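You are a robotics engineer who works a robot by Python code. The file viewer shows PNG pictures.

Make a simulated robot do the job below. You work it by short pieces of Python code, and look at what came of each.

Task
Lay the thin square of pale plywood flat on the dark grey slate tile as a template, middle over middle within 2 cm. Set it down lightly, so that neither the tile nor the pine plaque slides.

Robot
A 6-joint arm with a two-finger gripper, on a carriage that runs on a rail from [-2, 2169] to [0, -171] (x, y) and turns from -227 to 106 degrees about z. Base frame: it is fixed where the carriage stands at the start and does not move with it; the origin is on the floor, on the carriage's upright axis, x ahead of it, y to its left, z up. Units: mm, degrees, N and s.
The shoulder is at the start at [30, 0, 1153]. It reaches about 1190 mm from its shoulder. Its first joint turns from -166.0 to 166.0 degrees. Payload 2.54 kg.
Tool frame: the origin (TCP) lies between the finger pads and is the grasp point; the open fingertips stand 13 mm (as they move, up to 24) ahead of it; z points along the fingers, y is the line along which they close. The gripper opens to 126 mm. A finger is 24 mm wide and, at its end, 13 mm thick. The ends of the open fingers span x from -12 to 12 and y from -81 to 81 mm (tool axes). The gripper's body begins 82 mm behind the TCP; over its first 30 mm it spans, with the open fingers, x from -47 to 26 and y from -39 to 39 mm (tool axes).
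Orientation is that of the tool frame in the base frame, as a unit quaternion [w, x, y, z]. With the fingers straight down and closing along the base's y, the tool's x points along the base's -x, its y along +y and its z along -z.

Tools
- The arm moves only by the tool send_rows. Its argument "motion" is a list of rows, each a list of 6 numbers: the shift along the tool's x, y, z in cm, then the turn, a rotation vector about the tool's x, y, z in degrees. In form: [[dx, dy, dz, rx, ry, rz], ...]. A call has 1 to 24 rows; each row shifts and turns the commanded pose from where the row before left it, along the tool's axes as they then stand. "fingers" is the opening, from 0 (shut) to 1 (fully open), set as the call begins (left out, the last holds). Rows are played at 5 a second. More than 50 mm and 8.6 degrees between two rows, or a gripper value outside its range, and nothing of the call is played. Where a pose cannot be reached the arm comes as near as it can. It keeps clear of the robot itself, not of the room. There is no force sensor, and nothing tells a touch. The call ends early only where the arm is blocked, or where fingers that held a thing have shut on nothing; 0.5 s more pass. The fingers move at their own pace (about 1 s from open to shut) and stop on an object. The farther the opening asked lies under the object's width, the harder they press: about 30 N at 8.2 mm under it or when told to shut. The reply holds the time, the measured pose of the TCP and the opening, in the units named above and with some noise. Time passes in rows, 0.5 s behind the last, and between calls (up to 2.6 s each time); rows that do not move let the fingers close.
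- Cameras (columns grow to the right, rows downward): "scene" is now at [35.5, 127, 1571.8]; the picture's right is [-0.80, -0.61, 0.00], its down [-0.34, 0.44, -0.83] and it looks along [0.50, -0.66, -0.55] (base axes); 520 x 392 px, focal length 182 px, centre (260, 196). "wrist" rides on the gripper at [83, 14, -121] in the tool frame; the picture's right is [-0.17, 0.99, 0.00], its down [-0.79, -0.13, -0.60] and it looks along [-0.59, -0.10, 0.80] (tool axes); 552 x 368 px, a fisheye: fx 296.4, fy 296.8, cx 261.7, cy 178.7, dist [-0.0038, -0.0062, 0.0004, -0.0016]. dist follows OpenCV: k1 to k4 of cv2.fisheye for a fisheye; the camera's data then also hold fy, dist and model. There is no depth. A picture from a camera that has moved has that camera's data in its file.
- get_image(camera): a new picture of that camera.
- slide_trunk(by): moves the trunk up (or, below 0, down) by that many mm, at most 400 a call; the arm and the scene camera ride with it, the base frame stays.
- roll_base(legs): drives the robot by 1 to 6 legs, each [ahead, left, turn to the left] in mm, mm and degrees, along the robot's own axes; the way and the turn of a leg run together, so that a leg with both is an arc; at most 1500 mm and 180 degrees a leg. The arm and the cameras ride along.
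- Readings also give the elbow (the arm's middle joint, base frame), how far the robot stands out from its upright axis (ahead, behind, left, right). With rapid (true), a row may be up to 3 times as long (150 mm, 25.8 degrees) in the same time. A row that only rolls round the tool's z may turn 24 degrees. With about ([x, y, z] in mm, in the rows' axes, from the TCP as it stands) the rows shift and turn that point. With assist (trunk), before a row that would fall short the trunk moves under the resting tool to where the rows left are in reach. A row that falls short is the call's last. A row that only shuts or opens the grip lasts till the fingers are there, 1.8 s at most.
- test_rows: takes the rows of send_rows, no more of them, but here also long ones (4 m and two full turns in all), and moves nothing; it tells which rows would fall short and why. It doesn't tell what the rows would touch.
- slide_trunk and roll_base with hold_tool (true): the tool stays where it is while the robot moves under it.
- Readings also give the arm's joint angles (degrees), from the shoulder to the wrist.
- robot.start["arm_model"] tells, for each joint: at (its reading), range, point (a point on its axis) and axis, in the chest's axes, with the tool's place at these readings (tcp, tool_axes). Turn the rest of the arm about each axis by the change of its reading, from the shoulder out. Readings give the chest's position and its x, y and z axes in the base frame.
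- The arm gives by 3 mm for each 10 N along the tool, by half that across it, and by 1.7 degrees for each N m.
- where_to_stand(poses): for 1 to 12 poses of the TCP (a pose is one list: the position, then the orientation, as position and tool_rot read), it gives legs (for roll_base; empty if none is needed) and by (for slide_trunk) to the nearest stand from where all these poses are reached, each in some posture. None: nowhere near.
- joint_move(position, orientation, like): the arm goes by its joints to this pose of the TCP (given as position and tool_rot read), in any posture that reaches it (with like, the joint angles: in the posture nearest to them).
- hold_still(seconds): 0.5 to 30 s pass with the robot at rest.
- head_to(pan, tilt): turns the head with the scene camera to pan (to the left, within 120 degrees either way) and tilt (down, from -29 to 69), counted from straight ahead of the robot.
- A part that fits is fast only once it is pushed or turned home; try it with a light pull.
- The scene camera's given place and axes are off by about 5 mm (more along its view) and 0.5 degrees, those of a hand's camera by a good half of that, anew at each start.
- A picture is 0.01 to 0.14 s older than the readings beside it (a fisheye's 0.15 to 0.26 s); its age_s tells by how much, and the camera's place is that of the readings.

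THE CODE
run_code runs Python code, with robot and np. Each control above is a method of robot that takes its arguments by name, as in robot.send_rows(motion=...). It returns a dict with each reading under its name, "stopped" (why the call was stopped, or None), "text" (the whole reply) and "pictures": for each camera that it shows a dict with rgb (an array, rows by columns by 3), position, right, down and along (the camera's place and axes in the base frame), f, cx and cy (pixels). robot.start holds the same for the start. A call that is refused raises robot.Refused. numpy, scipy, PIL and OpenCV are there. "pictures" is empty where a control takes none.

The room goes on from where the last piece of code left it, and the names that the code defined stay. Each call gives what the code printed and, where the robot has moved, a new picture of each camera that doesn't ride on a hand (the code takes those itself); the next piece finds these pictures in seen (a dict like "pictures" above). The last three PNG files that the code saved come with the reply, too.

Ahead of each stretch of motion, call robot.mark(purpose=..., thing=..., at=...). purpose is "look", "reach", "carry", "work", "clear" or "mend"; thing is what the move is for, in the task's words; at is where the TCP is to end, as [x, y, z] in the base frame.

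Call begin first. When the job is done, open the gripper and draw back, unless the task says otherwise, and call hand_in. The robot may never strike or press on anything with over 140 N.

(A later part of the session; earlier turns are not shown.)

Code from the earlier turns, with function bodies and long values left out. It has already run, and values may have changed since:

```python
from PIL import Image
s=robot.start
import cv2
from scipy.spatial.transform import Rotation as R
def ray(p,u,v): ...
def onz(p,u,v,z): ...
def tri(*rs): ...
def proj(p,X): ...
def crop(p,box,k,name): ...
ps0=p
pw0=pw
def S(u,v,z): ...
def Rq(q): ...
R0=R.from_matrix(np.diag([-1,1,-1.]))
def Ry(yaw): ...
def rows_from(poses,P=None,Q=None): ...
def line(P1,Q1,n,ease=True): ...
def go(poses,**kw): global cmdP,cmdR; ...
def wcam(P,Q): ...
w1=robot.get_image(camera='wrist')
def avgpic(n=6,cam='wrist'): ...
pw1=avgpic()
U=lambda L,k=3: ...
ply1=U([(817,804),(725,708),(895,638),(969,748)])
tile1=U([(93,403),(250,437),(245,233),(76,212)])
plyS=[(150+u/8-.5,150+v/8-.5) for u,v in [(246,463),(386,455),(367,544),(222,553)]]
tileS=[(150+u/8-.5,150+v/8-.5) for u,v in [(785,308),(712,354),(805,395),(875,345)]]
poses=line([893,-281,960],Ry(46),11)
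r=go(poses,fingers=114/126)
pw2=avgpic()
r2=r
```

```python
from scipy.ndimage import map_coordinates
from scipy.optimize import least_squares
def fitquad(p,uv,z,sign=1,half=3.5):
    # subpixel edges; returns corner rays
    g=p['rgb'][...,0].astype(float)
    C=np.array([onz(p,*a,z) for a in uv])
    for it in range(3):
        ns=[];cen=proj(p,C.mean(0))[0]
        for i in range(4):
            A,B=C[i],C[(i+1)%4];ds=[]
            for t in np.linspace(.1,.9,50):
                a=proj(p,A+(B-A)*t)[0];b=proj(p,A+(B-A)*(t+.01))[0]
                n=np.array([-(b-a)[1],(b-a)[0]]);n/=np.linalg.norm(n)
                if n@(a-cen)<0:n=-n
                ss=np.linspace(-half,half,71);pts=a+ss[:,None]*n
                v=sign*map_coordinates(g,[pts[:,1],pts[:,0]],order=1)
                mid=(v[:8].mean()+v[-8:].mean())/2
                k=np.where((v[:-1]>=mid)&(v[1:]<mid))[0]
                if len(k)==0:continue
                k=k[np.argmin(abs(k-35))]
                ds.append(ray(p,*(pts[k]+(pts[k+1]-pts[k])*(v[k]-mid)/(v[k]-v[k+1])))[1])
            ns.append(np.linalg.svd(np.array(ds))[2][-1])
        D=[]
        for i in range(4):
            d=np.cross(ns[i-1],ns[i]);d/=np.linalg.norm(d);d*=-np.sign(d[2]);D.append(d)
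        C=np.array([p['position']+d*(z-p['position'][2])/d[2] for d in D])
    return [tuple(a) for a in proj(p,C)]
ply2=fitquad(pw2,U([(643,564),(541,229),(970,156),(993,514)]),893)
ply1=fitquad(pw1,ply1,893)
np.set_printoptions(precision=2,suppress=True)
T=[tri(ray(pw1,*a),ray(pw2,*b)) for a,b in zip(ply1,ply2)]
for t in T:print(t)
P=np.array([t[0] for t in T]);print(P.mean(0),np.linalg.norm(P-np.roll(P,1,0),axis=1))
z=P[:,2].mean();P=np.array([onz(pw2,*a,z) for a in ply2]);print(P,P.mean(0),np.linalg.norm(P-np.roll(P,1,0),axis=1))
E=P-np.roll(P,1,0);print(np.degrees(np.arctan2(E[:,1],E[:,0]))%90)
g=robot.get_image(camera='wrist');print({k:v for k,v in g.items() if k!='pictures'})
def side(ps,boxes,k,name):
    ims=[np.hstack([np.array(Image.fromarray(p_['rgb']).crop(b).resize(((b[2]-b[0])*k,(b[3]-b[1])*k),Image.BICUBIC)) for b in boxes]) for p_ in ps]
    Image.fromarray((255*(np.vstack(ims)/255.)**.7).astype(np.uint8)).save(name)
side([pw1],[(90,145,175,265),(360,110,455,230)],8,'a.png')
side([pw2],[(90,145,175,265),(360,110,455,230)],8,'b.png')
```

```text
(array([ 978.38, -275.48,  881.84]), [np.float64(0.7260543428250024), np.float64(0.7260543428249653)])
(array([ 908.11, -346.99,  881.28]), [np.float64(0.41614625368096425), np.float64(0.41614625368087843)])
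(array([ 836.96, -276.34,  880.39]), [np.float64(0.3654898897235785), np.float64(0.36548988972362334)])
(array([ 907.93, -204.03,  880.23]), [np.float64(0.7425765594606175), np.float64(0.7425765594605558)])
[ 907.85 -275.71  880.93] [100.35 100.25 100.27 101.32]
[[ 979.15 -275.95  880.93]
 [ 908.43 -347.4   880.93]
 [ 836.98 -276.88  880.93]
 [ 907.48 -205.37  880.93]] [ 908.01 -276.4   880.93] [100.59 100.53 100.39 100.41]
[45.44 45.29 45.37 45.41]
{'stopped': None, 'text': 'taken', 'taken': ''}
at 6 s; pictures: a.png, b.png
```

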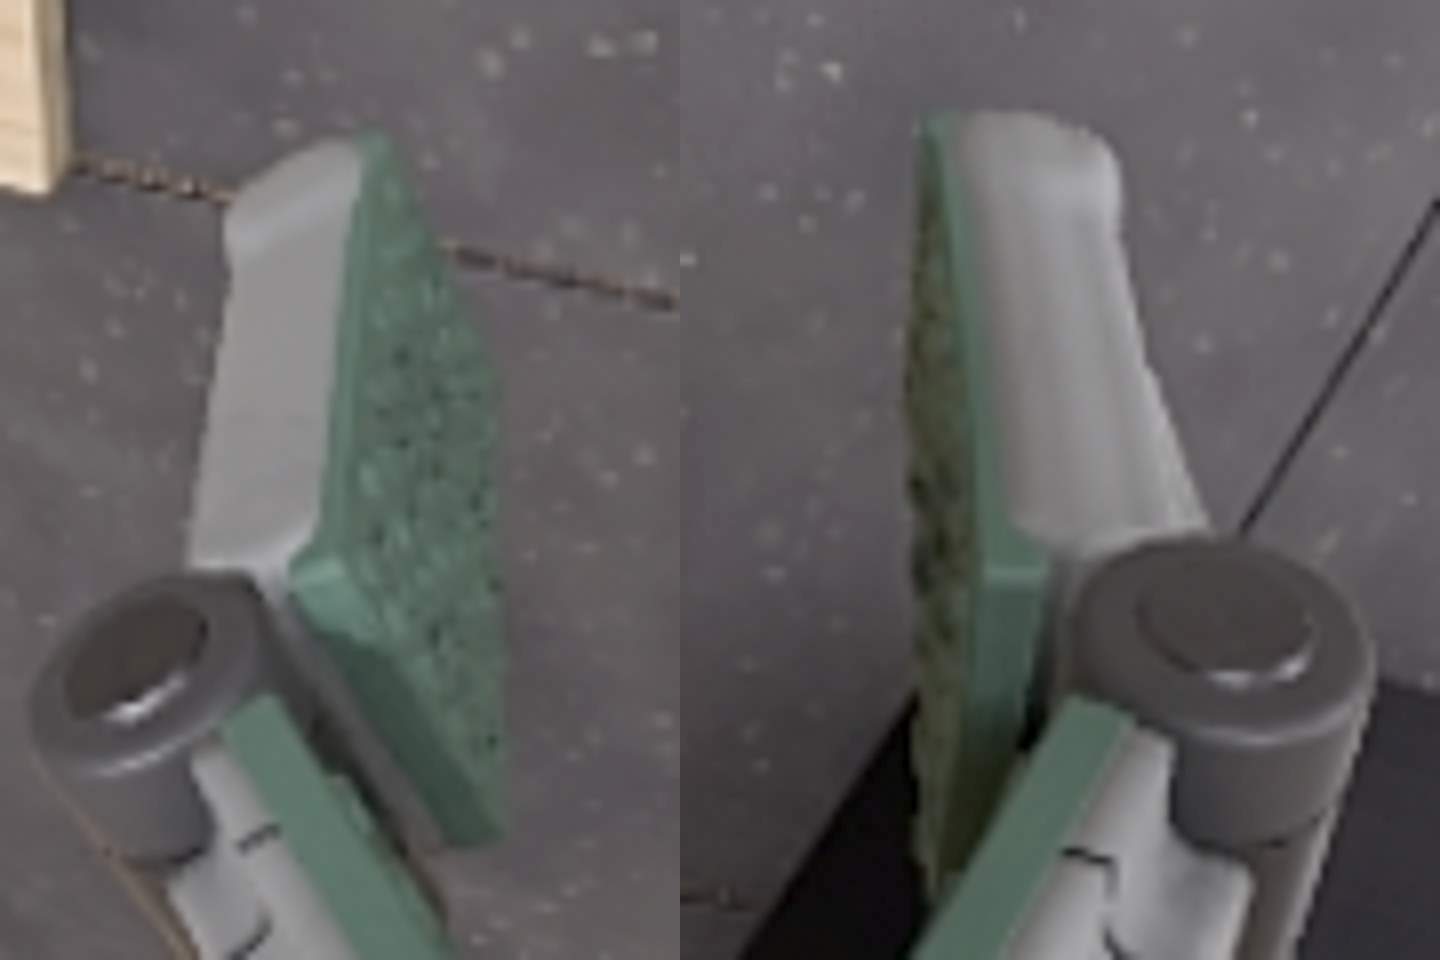

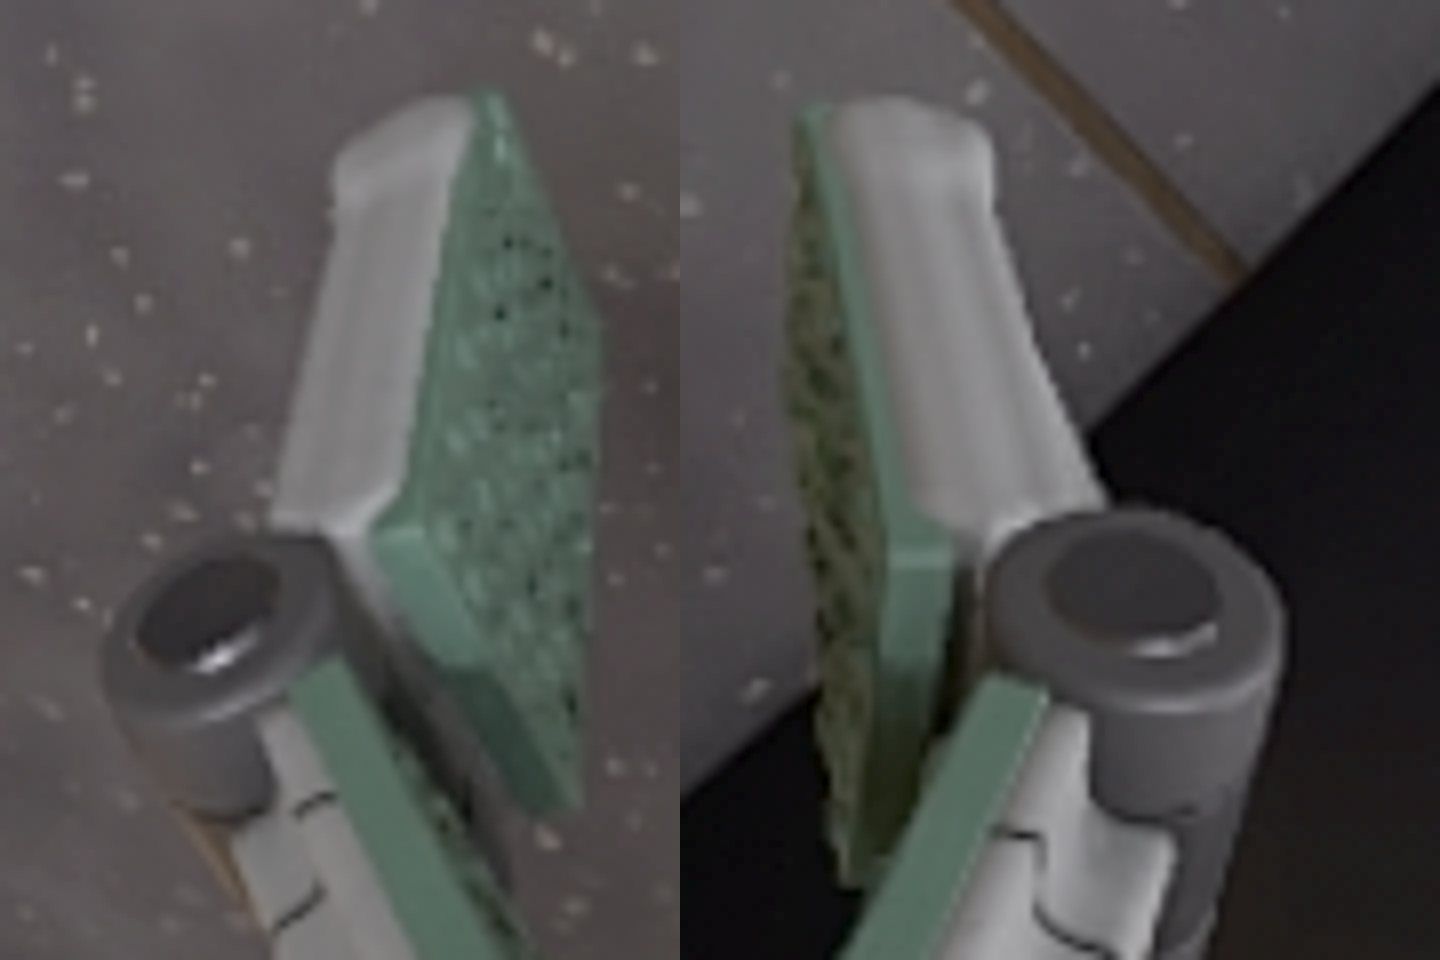

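```python
def toolcam(p):
    c=dict(p);c['position']=np.array([83,14,-121.])
    for k in('right','down','along'):c[k]=R0.inv().apply(pw0[k])
    return c
tc=toolcam(pw0)
def onax(p,uv,ax,val):
    o,d=ray(p,*uv);return o+d*(val-o[ax])/d[ax]
Lf=lambda u,v:(90+u/8-.5,145+v/8-.5);Rf=lambda u,v:(360+(u-680)/8-.5,110+v/8-.5)
for gap,l,rr in((124.7,[(388,130),(500,375),(345,570),(508,840)],[(922,116),(903,385),(985,573)]),(112.7,[(500,90),(603,325),(420,532),(580,808)],[(797,104),(783,370),(890,556),(842,885)])):
    print(gap,[onax(tc,Lf(*a),1,-gap/2) for a in l],[onax(tc,Rf(*a),1,gap/2) for a in rr])
    print('  x=11',onax(tc,Lf(*l[0]),0,11),onax(tc,Rf(*rr[0]),0,11))
for l,rr in(((136,655),(1225,618)),((208,612),(1133,590))):print('pivot',onax(tc,Lf(*l),0,16),onax(tc,Rf(*rr),0,16))
def ortho(p,xs,ys,z):
    X,Y=np.meshgrid(xs,ys);uv=proj(p,np.c_[X.ravel(),Y.ravel(),np.full(X.size,z)])
    return cv2.remap(p['rgb'],uv[:,0].reshape(X.shape).astype('f4'),uv[:,1].reshape(X.shape).astype('f4'),cv2.INTER_CUBIC)
def hp(a):
    a=a.mean(2).astype('f4');return cv2.GaussianBlur(a,(0,0),2)-cv2.GaussianBlur(a,(0,0),8)
def zscan(pa,pb,x0,x1,y0,y1,zs):
    xs=np.arange(x0,x1,.5);ys=np.arange(y0,y1,.5)
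    c=[np.corrcoef(hp(ortho(pa,xs,ys,z)).ravel(),hp(ortho(pb,xs,ys,z)).ravel())[0,1] for z in zs]
    return zs[np.argmax(c)],max(c)
for b in((835,870,-380,-325),(770,815,-330,-250),(840,870,-230,-180),(880,940,-410,-360),(950,1000,-380,-320)):
    print(b,zscan(pw1,pw2,*b,np.arange(868,890,.25)))
tile1=U([(93,403),(247,437),(243,235),(74,214)])
```

```text
124.7 [array([ 15.78, -62.35,   0.51]), array([ -4.76, -62.35,   0.34]), array([  1.46, -62.35, -25.77]), array([-23.65, -62.35, -25.67])] [array([19.58, 62.35, -6.68]), array([ 1.19, 62.35, -6.7 ]), array([ -1.75,  62.35, -21.77])]
  x=11 [ 11.   -67.78   9.14] [11.   68.89  8.79]
112.7 [array([ 14.21, -56.35,   5.95]), array([ -5.96, -56.35,   6.24]), array([  3.22, -56.35, -25.14]), array([-21.93, -56.35, -24.78])] [array([18.51, 56.35, -1.66]), array([-0.54, 56.35, -0.97]), array([  0.22,  56.35, -21.41]), array([-26.98,  56.35, -20.38])]
  x=11 [ 11.   -59.63  11.87] [11.   61.28 12.24]
pivot [ 16.   -59.84 -47.58] [ 16.    62.17 -48.08]
pivot [ 16.   -56.37 -44.87] [ 16.    58.65 -45.26]
(835, 870, -380, -325) (np.float64(880.25), np.float64(0.09530174004551663))
(770, 815, -330, -250) (np.float64(876.0), np.float64(0.03923521951721981))
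(840, 870, -230, -180) (np.float64(869.75), np.float64(0.19782421093178304))
(880, 940, -410, -360) (np.float64(878.5), np.float64(0.6895214654009583))
(950, 1000, -380, -320) (np.float64(879.5), np.float64(0.3080052593719467))
at 6 s; pictures: none, as the robot has not moved
```

```python
g=robot.get_image(camera='wrist')['pictures']['wrist'];print({k:v for k,v in g.items() if k!='rgb'})
print(np.array(fitquad(g,ply2,881))-np.array(ply2))
def tcp_from_cam(p):
    M=np.c_[p['right'],p['down'],p['along']]@np.c_[tc['right'],tc['down'],tc['along']].T
    Q=R.from_matrix(M);return p['position']-Q.apply(tc['position']),(Q*R0.inv()).as_euler('xyz',degrees=True)
for a in(pw0,pw1,pw2):print(tcp_from_cam(a))
for a in (s,r2):print(a['position'],(Rq(a['tool_rot'])*R0.inv()).as_euler('xyz',degrees=True))
print([onz(pw1,*a,897) for a in tile1])
```

```text
{'position': array([ 828.8, -334.6, 1080.4]), 'right': array([-0.59,  0.81,  0.  ]), 'down': array([0.65, 0.47, 0.59]), 'along': array([ 0.48,  0.35, -0.8 ]), 'f': 296.4, 'cx': 261.7, 'cy': 178.7, 'fy': 296.8, 'dist': array([-0.  , -0.01,  0.  , -0.  ]), 'model': 'fisheye', 'age_s': 0.216}
[[ 0.    0.  ]
 [-0.    0.  ]
 [-0.   -0.  ]
 [ 0.   -0.01]]
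(array([ 164. , -489. , 1094.7]), array([0., 0., 0.]))
(array([ 640.52, -386.82, 1083.63]), array([-0.03,  0.26, 25.13]))
(array([ 896.12, -285.29,  958.9 ]), array([ 0.13,  0.32, 45.69]))
[162.0, -488.9, 1094.1] [0.   0.   0.11]
[896.1, -284.1, 959.2] [ 0.19  0.17 45.65]
[array([ 791.34, -694.95,  897.  ]), array([ 790.28, -598.91,  897.  ]), array([ 692.87, -597.47,  897.  ]), array([ 693.6 , -694.78,  897.  ])]
at 6 s; pictures: none, as the robot has not moved
```

```python
cmdP=np.array([896.1,-285.0,959.0]);cmdR=R.from_euler('xyz',[.16,.25,45.67],degrees=True)*R0
robot.mark(purpose='reach',thing='thin square of pale plywood',at=[908,-276.4,899])
r3=go(line([908,-276.4,899],Ry(45.4),6))
pw3=avgpic(4);print(tcp_from_cam(pw3))
PLY=P.copy()
ply3=fitquad(pw3,[tuple(a) for a in proj(pw3,PLY)],881,half=6)
for a,b,c in zip(ply1,ply2,ply3):print(tri(ray(pw2,*b),ray(pw3,*c)),tri(ray(pw1,*a),ray(pw3,*c)))
P3=np.array([onz(pw3,*a,881) for a in ply3]);print(P3,P3.mean(0),np.linalg.norm(P3-np.roll(P3,1,0),axis=1))
crop(pw3,(0,0,552,368),3,'a.png')
```

```text
time: 7.8
position: [905.8, -272.8, 902.2]
tool_rot: [0.002, -0.388, 0.922, 0.002]
finger_gap: 112.5
joint angles: [17.4, 73.7, 0.0, 110.0, 0.3, 89.9, -63.0]
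elbow: [440.3, -129.9, 1279.5]
joints allow a turn about the tool's z of: [230.0, -110.0]
trunk travel left (down, up): [-373.0, 117.0]
robot x, y, heading: [-2.4, -0.9, -0.2]
stands out: [967.0, 238.0, 2399.0, 401.0]
chest position: [1.1, -0.6, 1153.0]
chest axes: [[1.0, 0.0, -0.0001], [0.0, 1.0, 0.0], [0.0001, 0.0, 1.0]]
head pan, tilt: [-52.8, 33.7]
cmd [ 908.  -276.4  899. ] stopped None
[[838.2, -323.9, 1021.6], [838.2, -323.9, 1021.6], [838.2, -323.9, 1021.6], [838.2, -323.9, 1021.6]]
(array([ 906.51, -273.92,  900.93]), array([-0.01, -0.22, 45.72]))
(array([ 957.68, -285.4 ,  909.39]), [np.float64(1.049188479638103), np.float64(1.0491884796381463)]) (array([1016.04, -265.41,  853.52]), [np.float64(2.6403964530507067), np.float64(2.640396453050752)])
(array([ 912.88, -348.78,  867.8 ]), [np.float64(0.9269627333178493), np.float64(0.9269627333179224)]) (array([ 904.44, -346.91,  884.18]), [np.float64(0.3690338781387331), np.float64(0.36903387813873484)])
(array([ 838.59, -267.45,  849.42]), [np.float64(0.4312300135544157), np.float64(0.431230013554445)]) (array([ 838.72, -275.85,  878.22]), [np.float64(0.7359979841944497), np.float64(0.7359979841944393)])
(array([ 905.88, -206.27,  882.78]), [np.float64(0.9153859972661582), np.float64(0.9153859972657926)]) (array([ 905.39, -205.19,  882.57]), [np.float64(0.4941239279399969), np.float64(0.4941239279401081)])
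[[ 987.81 -277.02  881.  ]
 [ 905.72 -347.12  881.  ]
 [ 838.77 -277.54  881.  ]
 [ 905.85 -204.48  881.  ]] [ 909.54 -276.54  881.  ] [109.44 107.95  96.56  99.19]
at 8 s; pictures: scene, a.png
```

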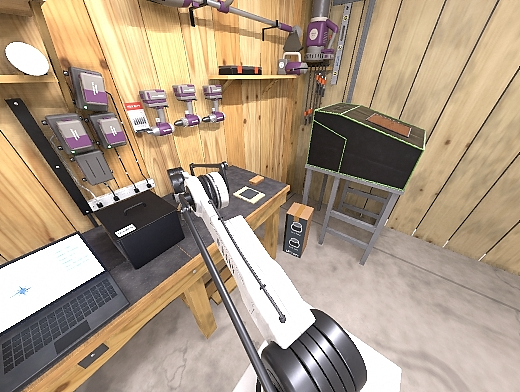

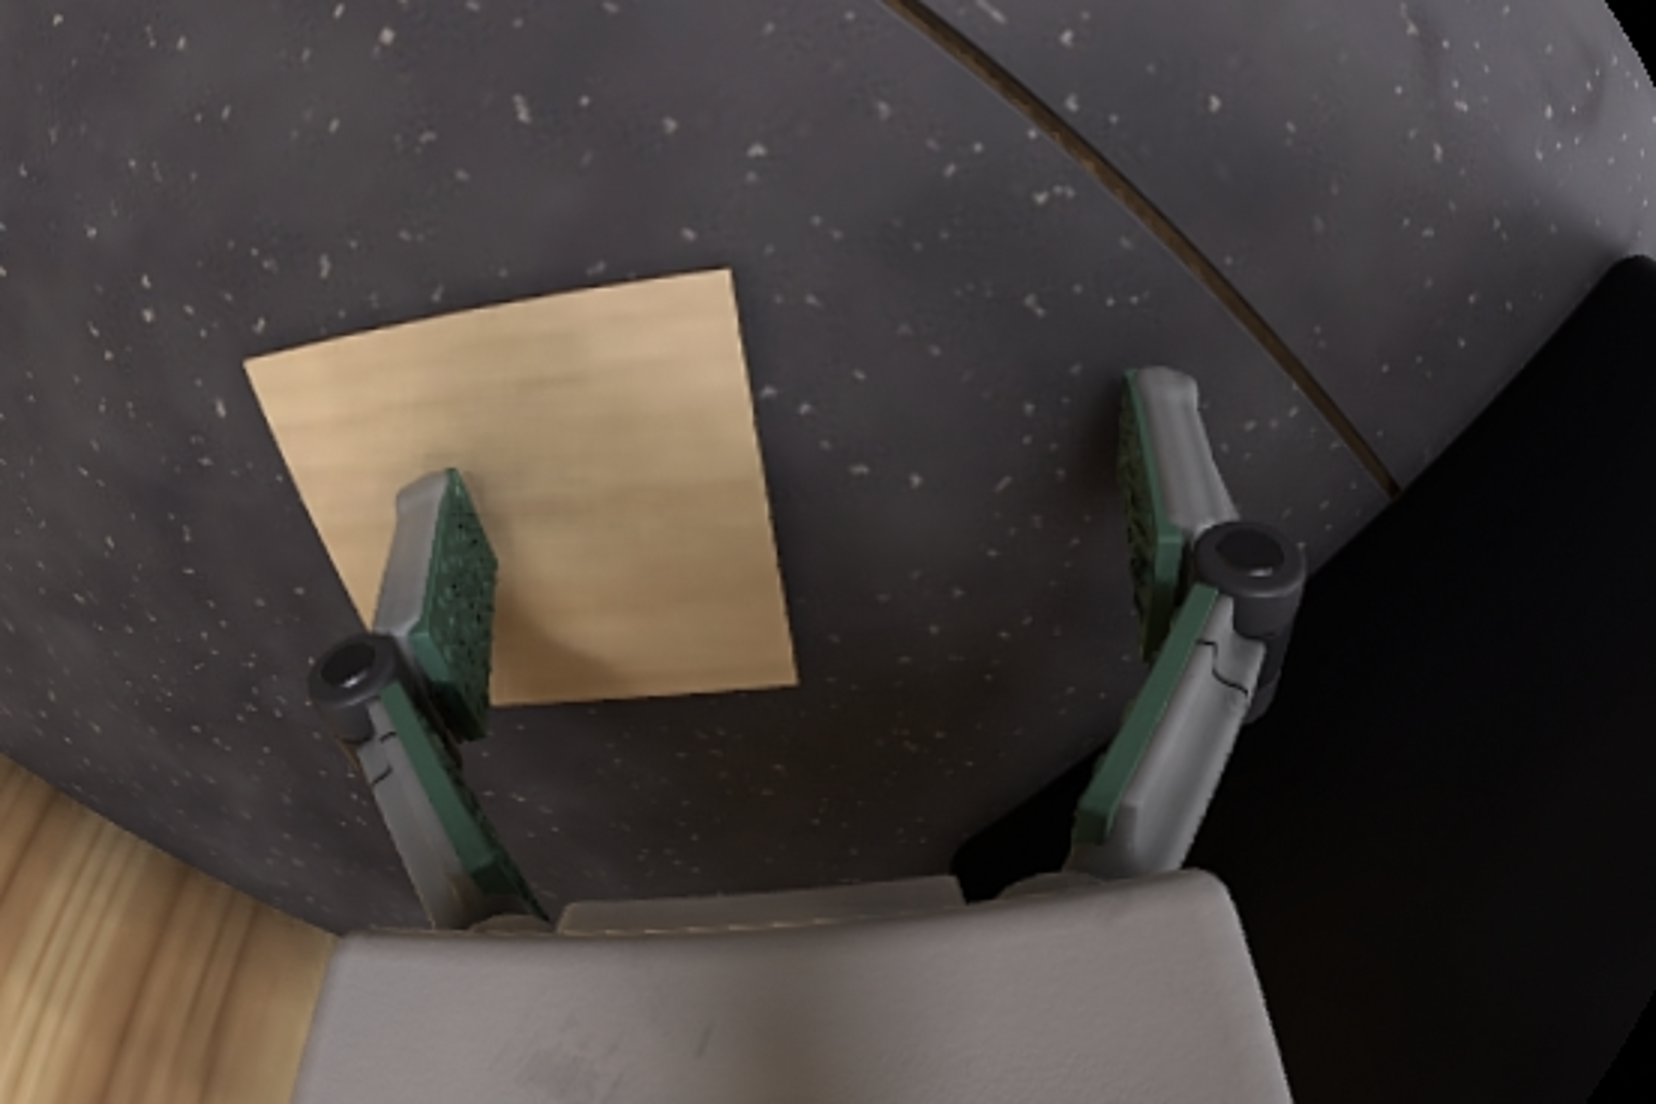

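```python
pw3b=avgpic(4)
xs=np.arange(780,1060,.4);ys=np.arange(-150,-430,-.4)
Image.fromarray(np.hstack([ortho(pw2,xs,ys,879),ortho(pw3b,xs,ys,879)])).save('a.png')
print(np.abs(pw3b['rgb'].astype(float)-pw3['rgb']).mean())
C=np.array([onz(pw3b,*a,881) for a in U([(244,361),(730,268),(798,684)])]);print(C,(C[0]+C[2])/2,np.linalg.norm(np.diff(C,axis=0),axis=1));E=np.diff(C,axis=0);print(np.degrees(np.arctan2(E[:,1],E[:,0]))%90)
crop(seen['scene'],(150,150,310,260),8,'b.png')
crop(pw3b,(70,80,290,260),6,'c.png')
```

```text
[[838.2, -323.9, 1021.6], [838.2, -323.9, 1021.6], [838.2, -323.9, 1021.6], [838.2, -323.9, 1021.6]]
0.9083635265700483
[[ 951.22 -373.16  881.  ]
 [ 883.95 -301.77  881.  ]
 [ 955.69 -234.58  881.  ]] [ 953.46 -303.87  881.  ] [98.08 98.29]
[43.3  43.12]
at 8 s; pictures: a.png, b.png, c.png
```

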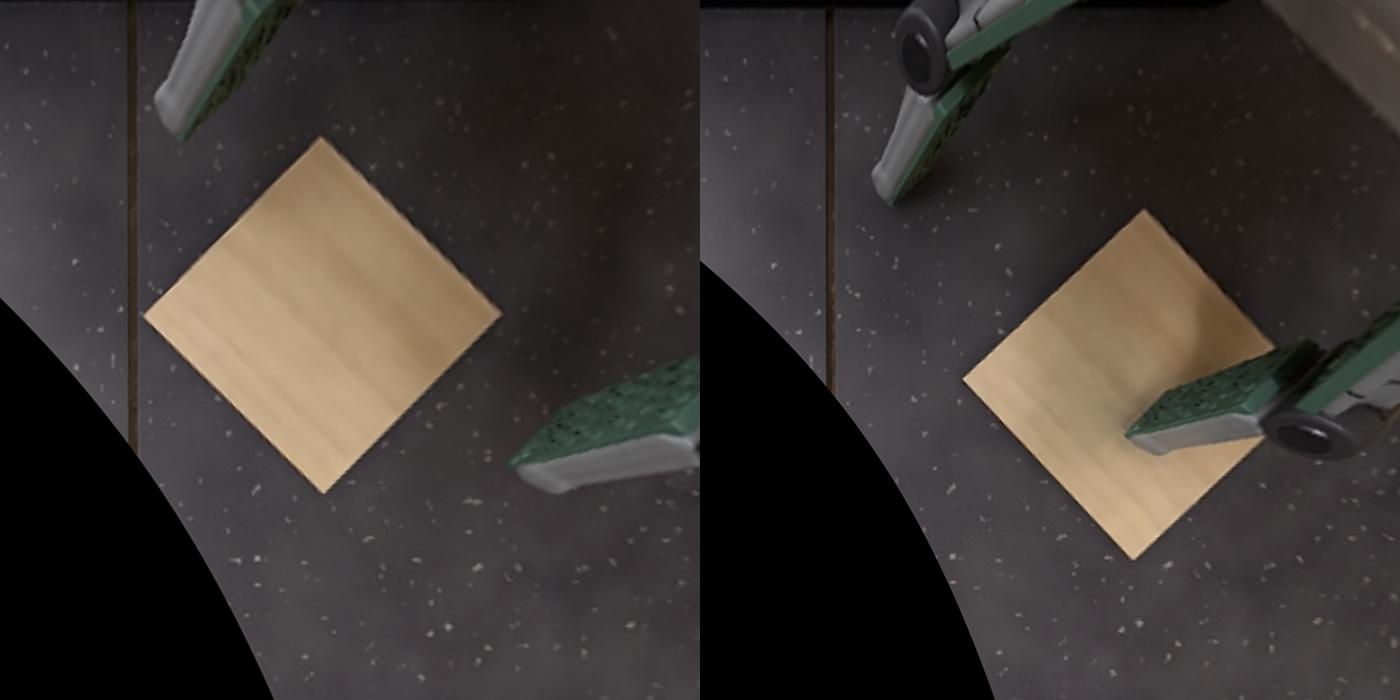

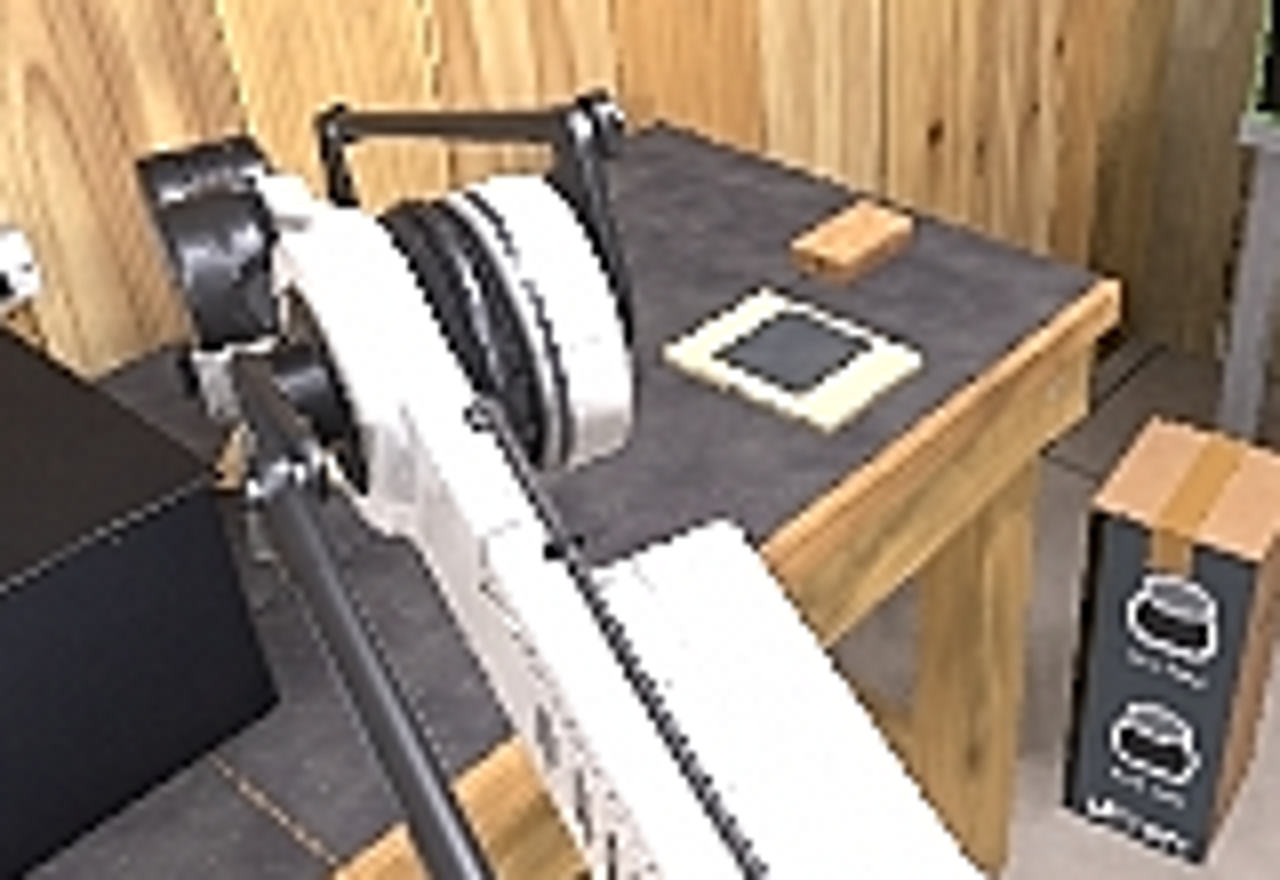

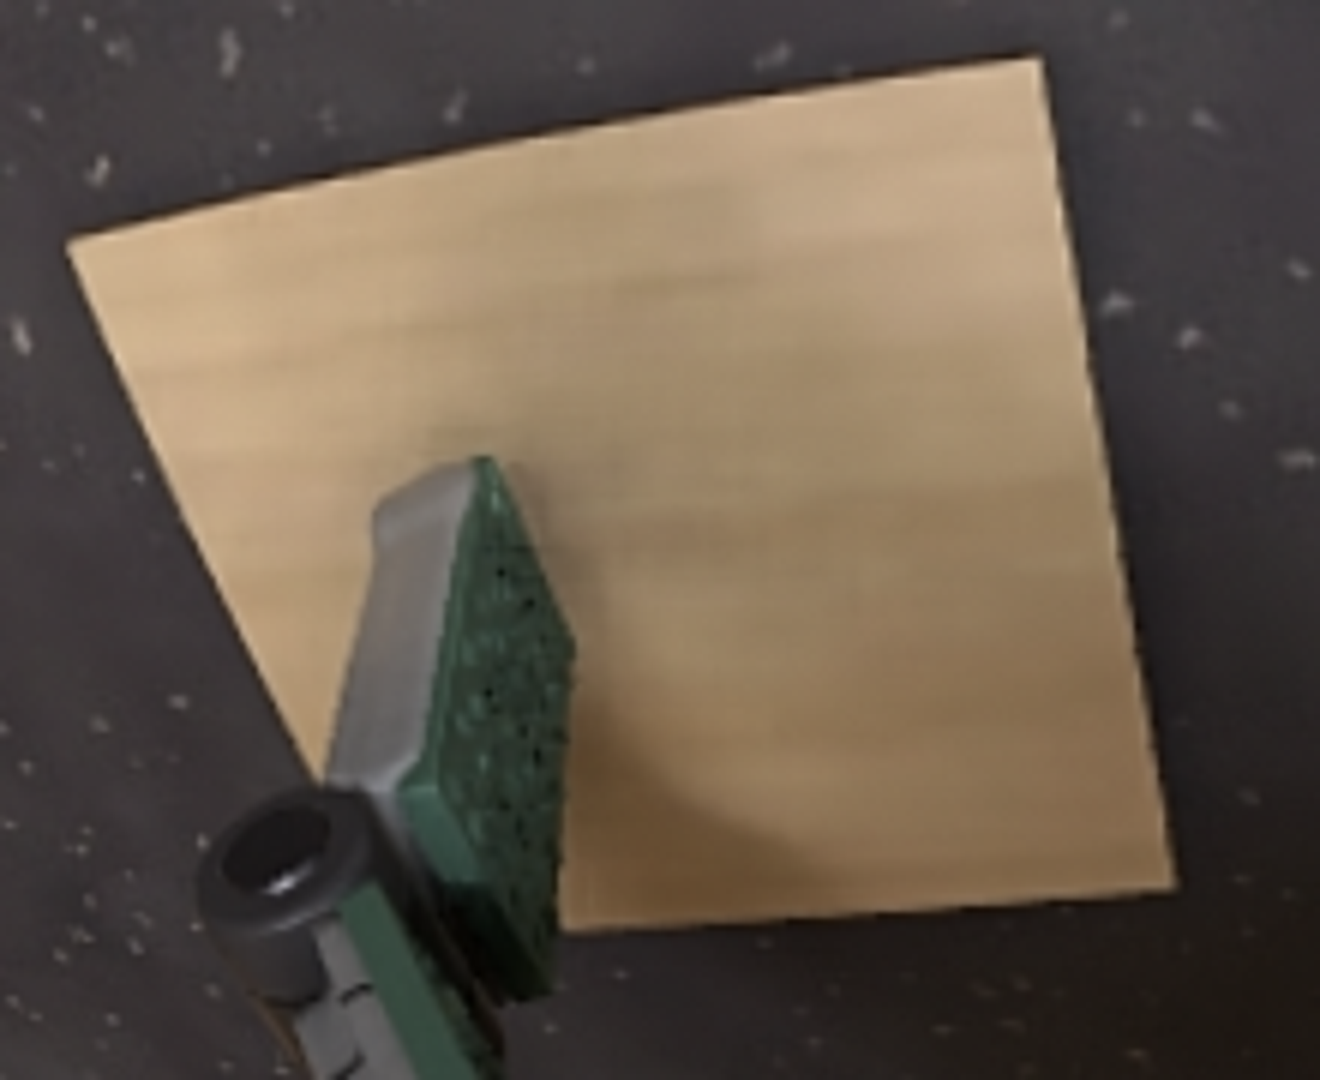

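```python
def edgepts(p,A,B,cen,t0=.08,t1=.92,sign=1,half=3.5,N=50):
    g=p['rgb'][...,0].astype(float);c=proj(p,cen)[0];out=[]
    for t in np.linspace(t0,t1,N):
        a=proj(p,A+(B-A)*t)[0];b=proj(p,A+(B-A)*(t+.01))[0]
        n=np.array([-(b-a)[1],(b-a)[0]]);n/=np.linalg.norm(n)
        if n@(a-c)<0:n=-n
        ss=np.linspace(-half,half,71);pts=a+ss[:,None]*n
        v=sign*map_coordinates(g,[pts[:,1],pts[:,0]],order=1);mid=(v[:8].mean()+v[-8:].mean())/2
        k=np.where((v[:-1]>=mid)&(v[1:]<mid))[0]
        if len(k)==0:continue
        k=k[np.argmin(abs(k-35))]
        out.append(ray(p,*(pts[k]+(pts[k+1]-pts[k])*(v[k]-mid)/(v[k]-v[k+1])))[1])
    return np.array(out)
def sq(c,yaw,w,rx=0,ry=0):
    return np.array(c)+R.from_euler('xyz',[rx,ry,yaw],degrees=True).apply(np.array([[1,-1,0],[-1,-1,0],[-1,1,0],[1,1,0]])*w/2)
def fitsq(p,c,yaw,w,rng=None,sign=1):
    x=np.r_[c,yaw,0,0];rng=rng or [(i,.08,.92) for i in range(4)]
    for it in range(3):
        C=sq(x[:3],x[3],w,*x[4:]);Ds=[(i,edgepts(p,C[i],C[(i+1)%4],x[:3],a,b,sign)) for i,a,b in rng]
        def f(x):
            C=sq(x[:3],x[3],w,*x[4:])-p['position'];o=[]
            for i,D in Ds:
                n=np.cross(C[i],C[(i+1)%4]);o.append(D@n/np.linalg.norm(n)*296)
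            return np.concatenate(o)
        so=least_squares(f,x,loss='soft_l1',f_scale=.3);x=so.x
    return x,np.std(so.fun)
print(fitsq(pw1,[908,-276,881],45.4,100))
print(fitsq(pw2,[908,-276,881],45.4,100))
print(fitsq(pw3b,[955.4,-303.5,878.6],43.2,100,[(0,.35,.92),(1,.08,.92),(2,.08,.92),(3,.08,.68)]))
# bench speckles: similarity between ortho views
xs=np.arange(835,1040,.4);ys=np.arange(-170,-430,-.4)
A=ortho(pw2,xs,ys,878.5);B=ortho(pw3b,xs,ys,878.5);a=hp(A);b=hp(B);M=[]
for i in range(20,a.shape[0]-80,30):
  for j in range(20,a.shape[1]-80,30):
    t=a[i:i+60,j:j+60]
    if t.std()>3 or t.std()<.3:continue
    m=cv2.matchTemplate(b[i-15:i+75,j-15:j+75],t,cv2.TM_CCOEFF_NORMED);_,v,_,l=cv2.minMaxLoc(m)
    if v>.8 and 0<l[0]<30 and 0<l[1]<30:
        q=lambda a,b,c:.5*(a-c)/(a-2*b+c)
        M.append([xs[j+30],ys[i+30],(l[0]-15+q(*m[l[1],l[0]-1:l[0]+2]))*.4,-(l[1]-15+q(*m[l[1]-1:l[1]+2,l[0]]))*.4])
M=np.array(M);print(len(M))
X=np.c_[M[:,:2],np.full(len(M),878.5)];uv=proj(pw3b,X+np.c_[M[:,2:],np.zeros(len(M))])
def pert(p,x):
    c=dict(p);c['position']=p['position']+x[:3];T=R.from_rotvec(x[3:],degrees=True)
    for k in('right','down','along'):c[k]=T.apply(p[k])
    return c
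so=least_squares(lambda x:(proj(pert(pw3b,x),X)-uv).ravel(),np.zeros(6),loss='soft_l1',f_scale=.3);print(so.x,so.fun.std())
side([pw2],[(90,145,175,265),(360,110,455,230)],8,'a.png')
side([pw3b],[(90,145,175,265),(360,110,455,230)],8,'b.png')
```

```text
(array([ 905.27, -276.21,  883.49,   45.69,    0.16,   -0.42]), np.float64(0.09219366485239092))
(array([ 907.61, -276.63,  881.85,   45.34,   -0.14,   -0.04]), np.float64(0.10273006980032948))
(array([ 955.52, -303.58,  878.73,   43.22,    0.01,    0.01]), np.float64(0.1076014371487158))
49
[ 0.7   0.52  2.83 -0.06 -0.11 -0.04] 0.14055737238354857
at 8 s; pictures: a.png, b.png
```

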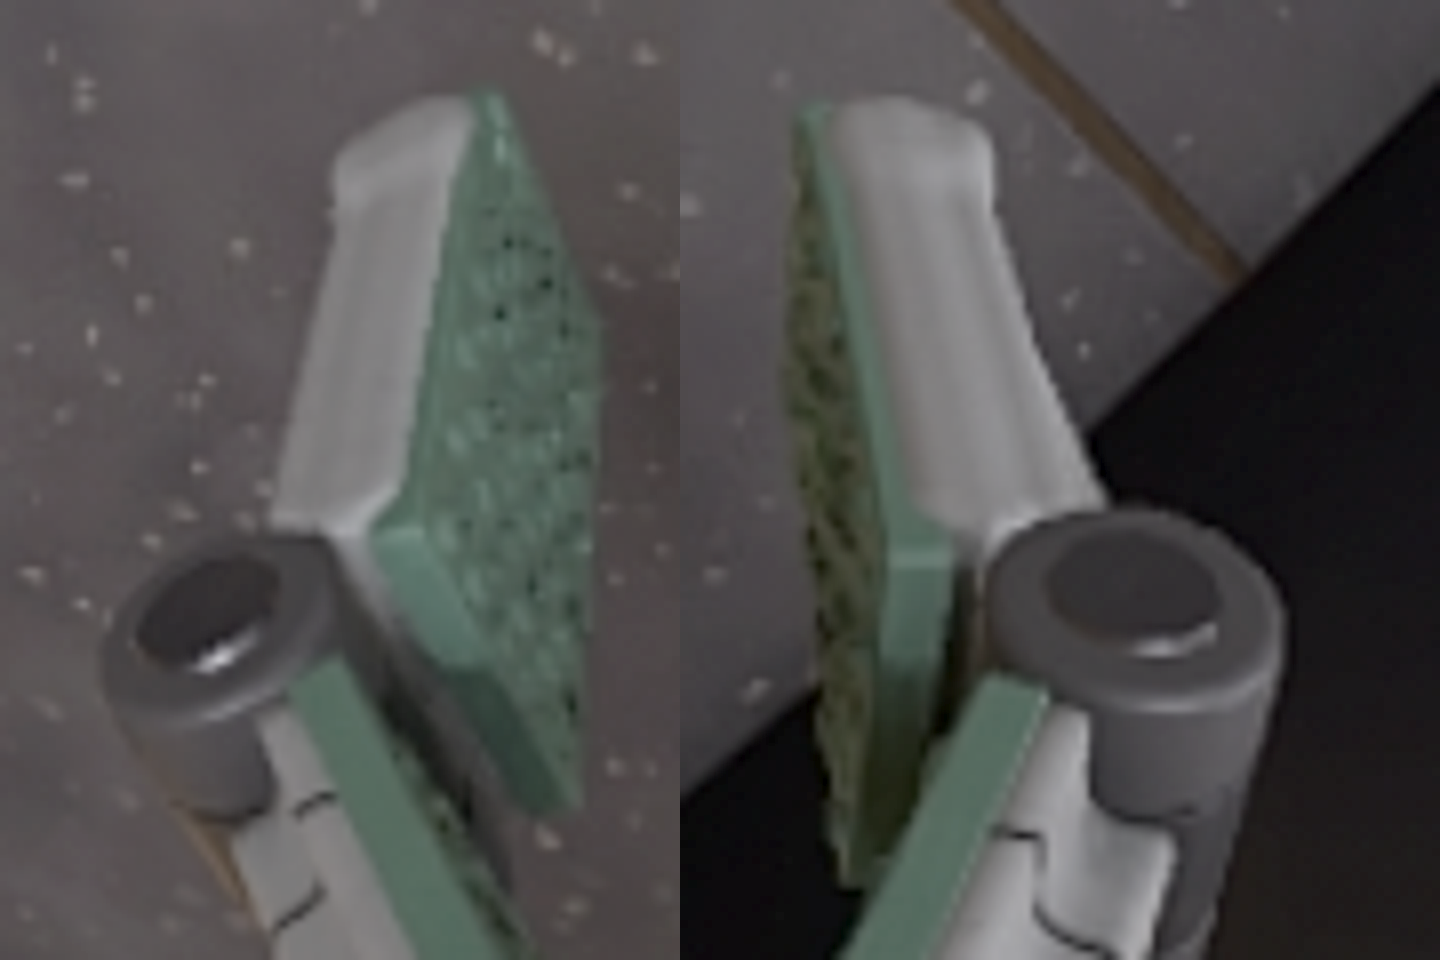

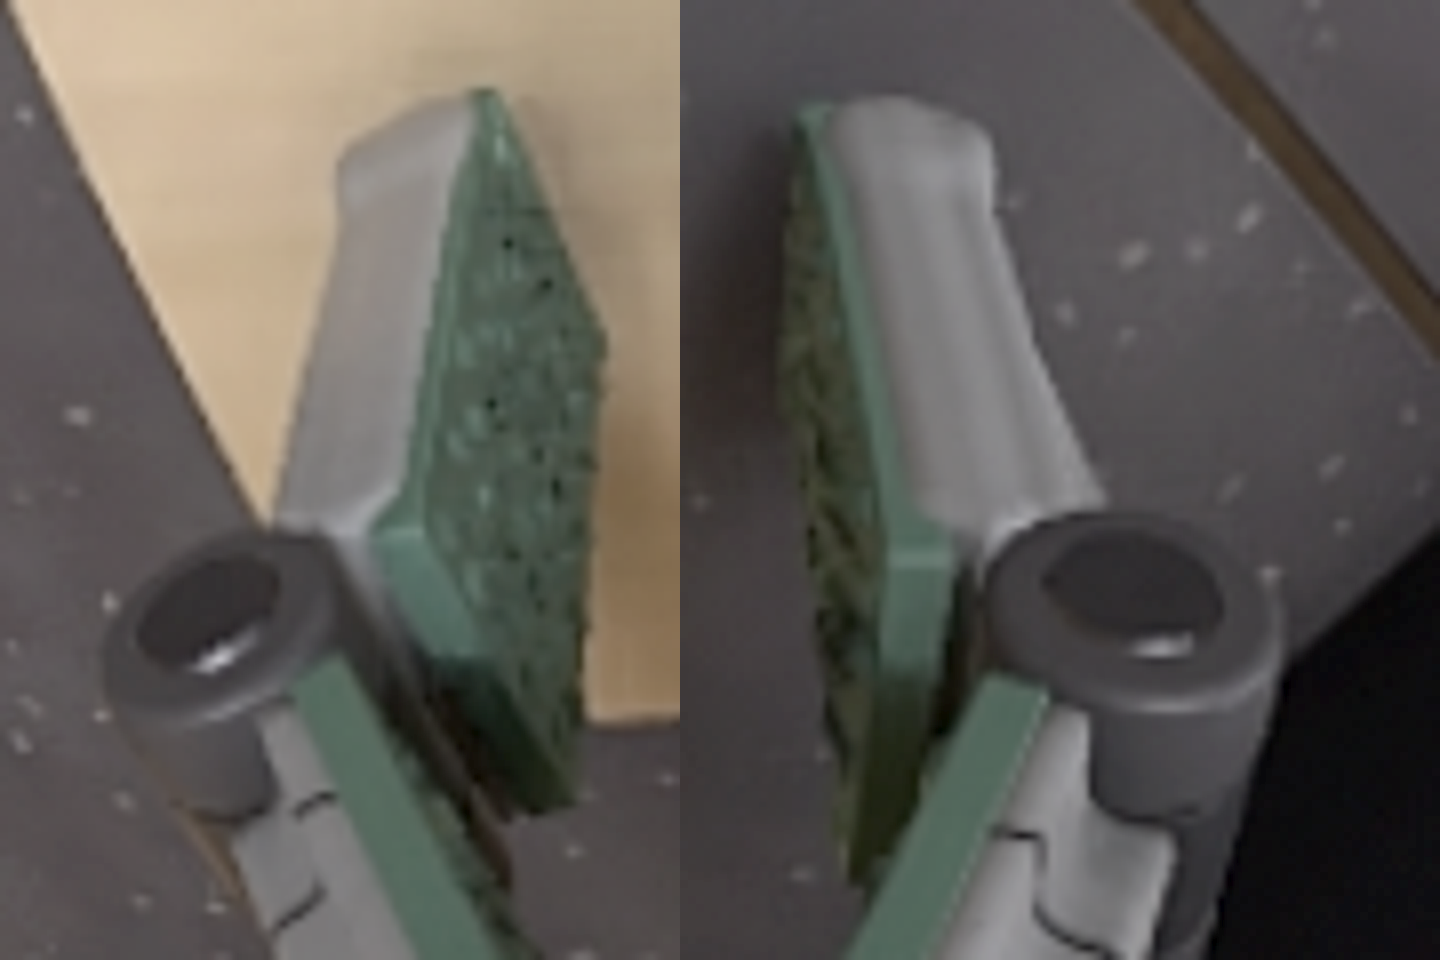

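```python
cmdP=np.array([906.5,-273.9,900.9]);cmdR=Ry(45.7)
tgt=np.array([955.5,-303.6,899.]);poses=[]
for t,h in((.03,7),(.25,13),(.6,14),(.88,10),(1,4),(1,0)):
    poses.append((cmdP+(tgt-cmdP)*t+[0,0,h],Ry(45.7-2.5*t)))
robot.mark(purpose='mend',thing='thin square of pale plywood',at=tgt.tolist())
r4=go(poses)
pw4=avgpic(4);print(tcp_from_cam(pw4))
crop(pw4,(0,0,552,368),3,'a.png')
```

```text
time: 9.2
position: [940.6, -292.2, 911.4]
tool_rot: [0.002, -0.374, 0.927, -0.002]
finger_gap: 112.5
joint angles: [17.8, 83.7, 0.0, 97.6, 0.0, 89.6, -61.8]
elbow: [453.7, -135.7, 1198.7]
out of reach, approached as far as the arm can: row 4 (row 4: joint 2 at its end (1 is at the shoulder); short by 14.0 mm and 1.0 degrees)
joints allow a turn about the tool's z of: [230.0, -110.0]
trunk travel left (down, up): [-373.0, 117.0]
robot x, y, heading: [-2.4, -0.9, -0.2]
stands out: [999.0, 238.0, 2399.0, 401.0]
chest position: [1.0, -0.6, 1153.0]
chest axes: [[1.0, 0.0, 0.0], [0.0, 1.0, 0.0], [0.0, 0.0, 1.0]]
head pan, tilt: [-52.8, 33.7]
cmd [ 955.5 -303.6  899. ] stopped None
[[869.5, -339.2, 1032.0], [869.5, -339.2, 1032.0], [869.5, -339.2, 1032.0], [869.5, -339.2, 1032.0]]
(array([ 939.73, -292.08,  911.28]), array([-0.45, -0.11, 44.05]))
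at 9 s; pictures: scene, a.png
```

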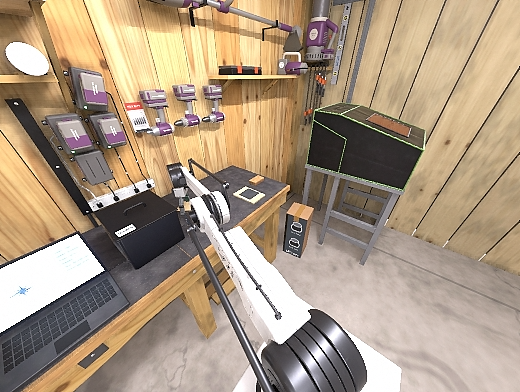

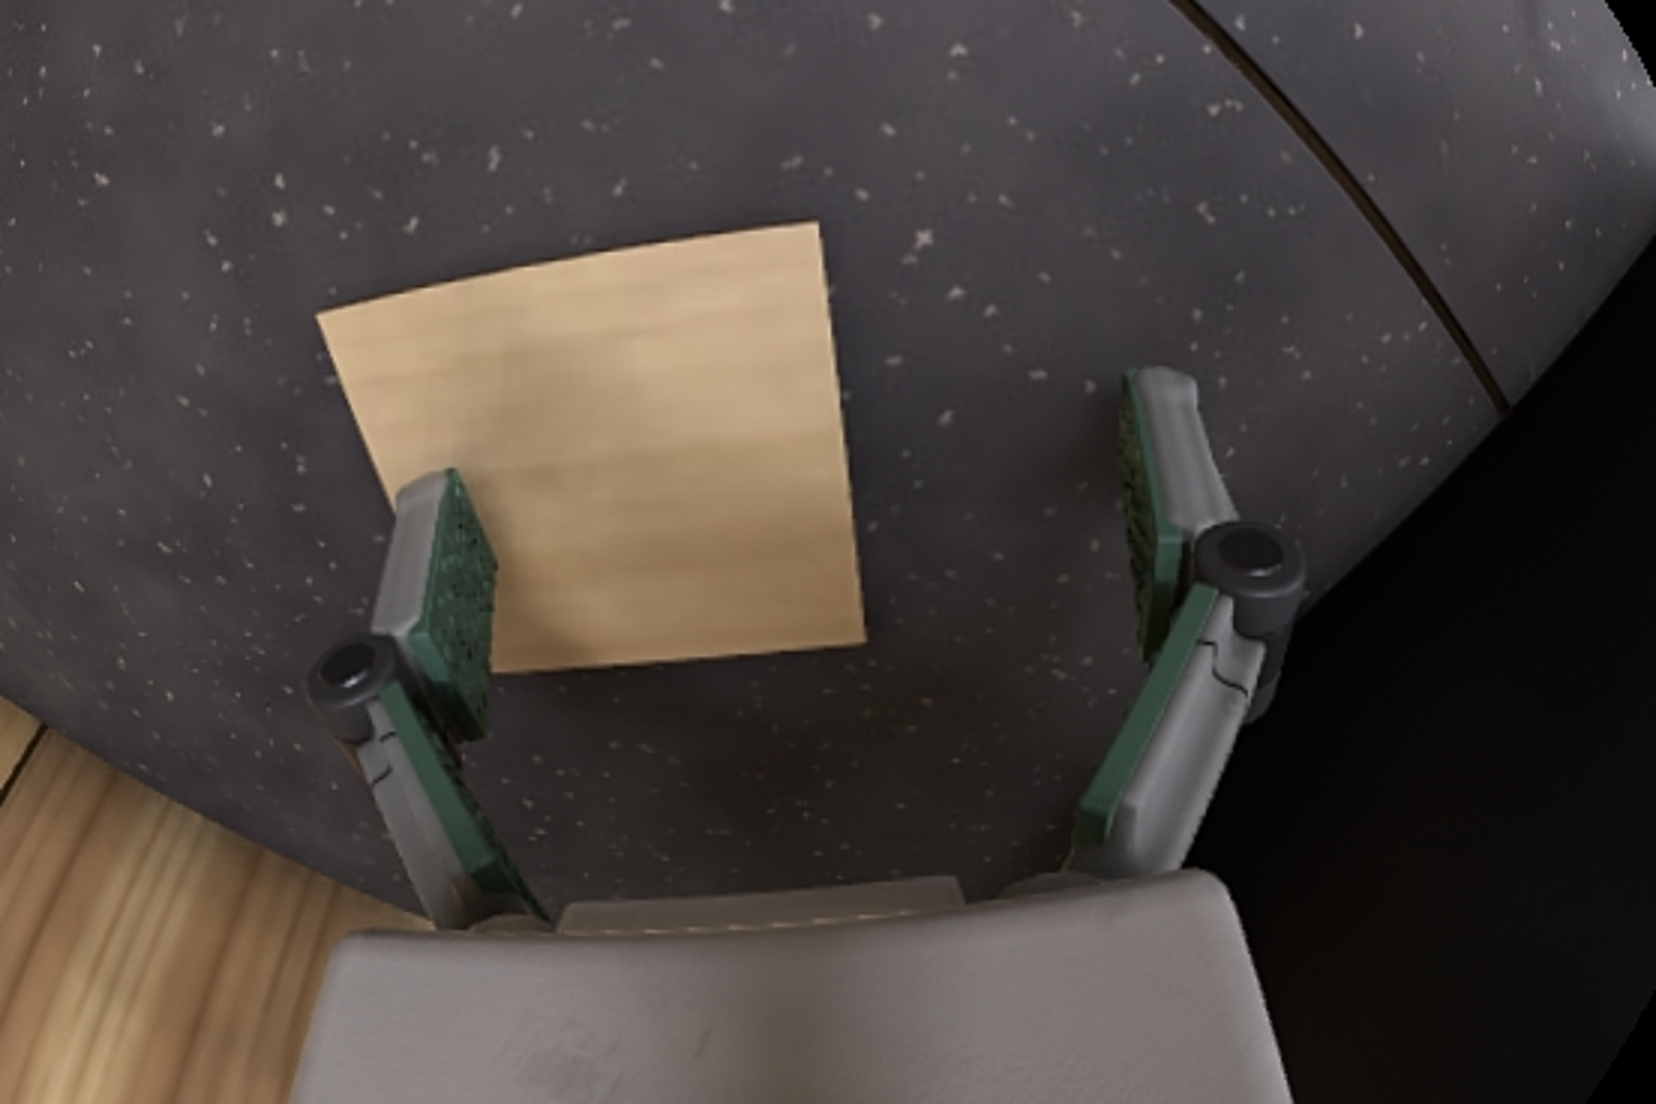

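```python
C=np.array([onz(pw4,*a,879) for a in U([(317,315),(819,222),(866,641)])]);c=(C[0]+C[2])/2;E=np.diff(C,axis=0);yw=np.mean(np.degrees(np.arctan2(E[:,1],E[:,0]))%90);print(c,yw)
x4,e=fitsq(pw4,c,yw,100,[(0,.6,.92),(1,.08,.92),(2,.08,.92),(3,.08,.8)]);print(x4,e)
pw4b=avgpic(3);print(fitsq(pw4b,c,yw,100,[(0,.6,.92),(1,.08,.92),(2,.08,.92),(3,.08,.8)]))
def quat(Q):q=Q.as_quat();return [float(q[3]),float(q[0]),float(q[1]),float(q[2])]
print(robot.where_to_stand(poses=[[float(x4[0]),float(x4[1]),892]+quat(Ry(x4[3])),[float(x4[0]),float(x4[1]),960]+quat(Ry(x4[3])),[742,-646,915]+quat(Ry(0))])['text'])
xs=np.arange(780,1100,.4);ys=np.arange(-130,-430,-.4)
Image.fromarray(np.hstack([ortho(pw3b,xs,ys,876),ortho(pw4b,xs,ys,876)])).save('a.png')
```

```text
[ 975.98 -313.4   879.  ] 42.05438943213405
[ 974.54 -313.74  881.45   41.98   -0.11   -0.01] 0.0949885738924161
[[869.5, -339.2, 1032.0], [869.5, -339.2, 1032.0], [869.5, -339.2, 1032.0]]
(array([ 974.54, -313.74,  881.44,   41.98,   -0.12,   -0.01]), np.float64(0.0955230719275048))
legs: None
by: None
at 9 s; pictures: scene, a.png
```

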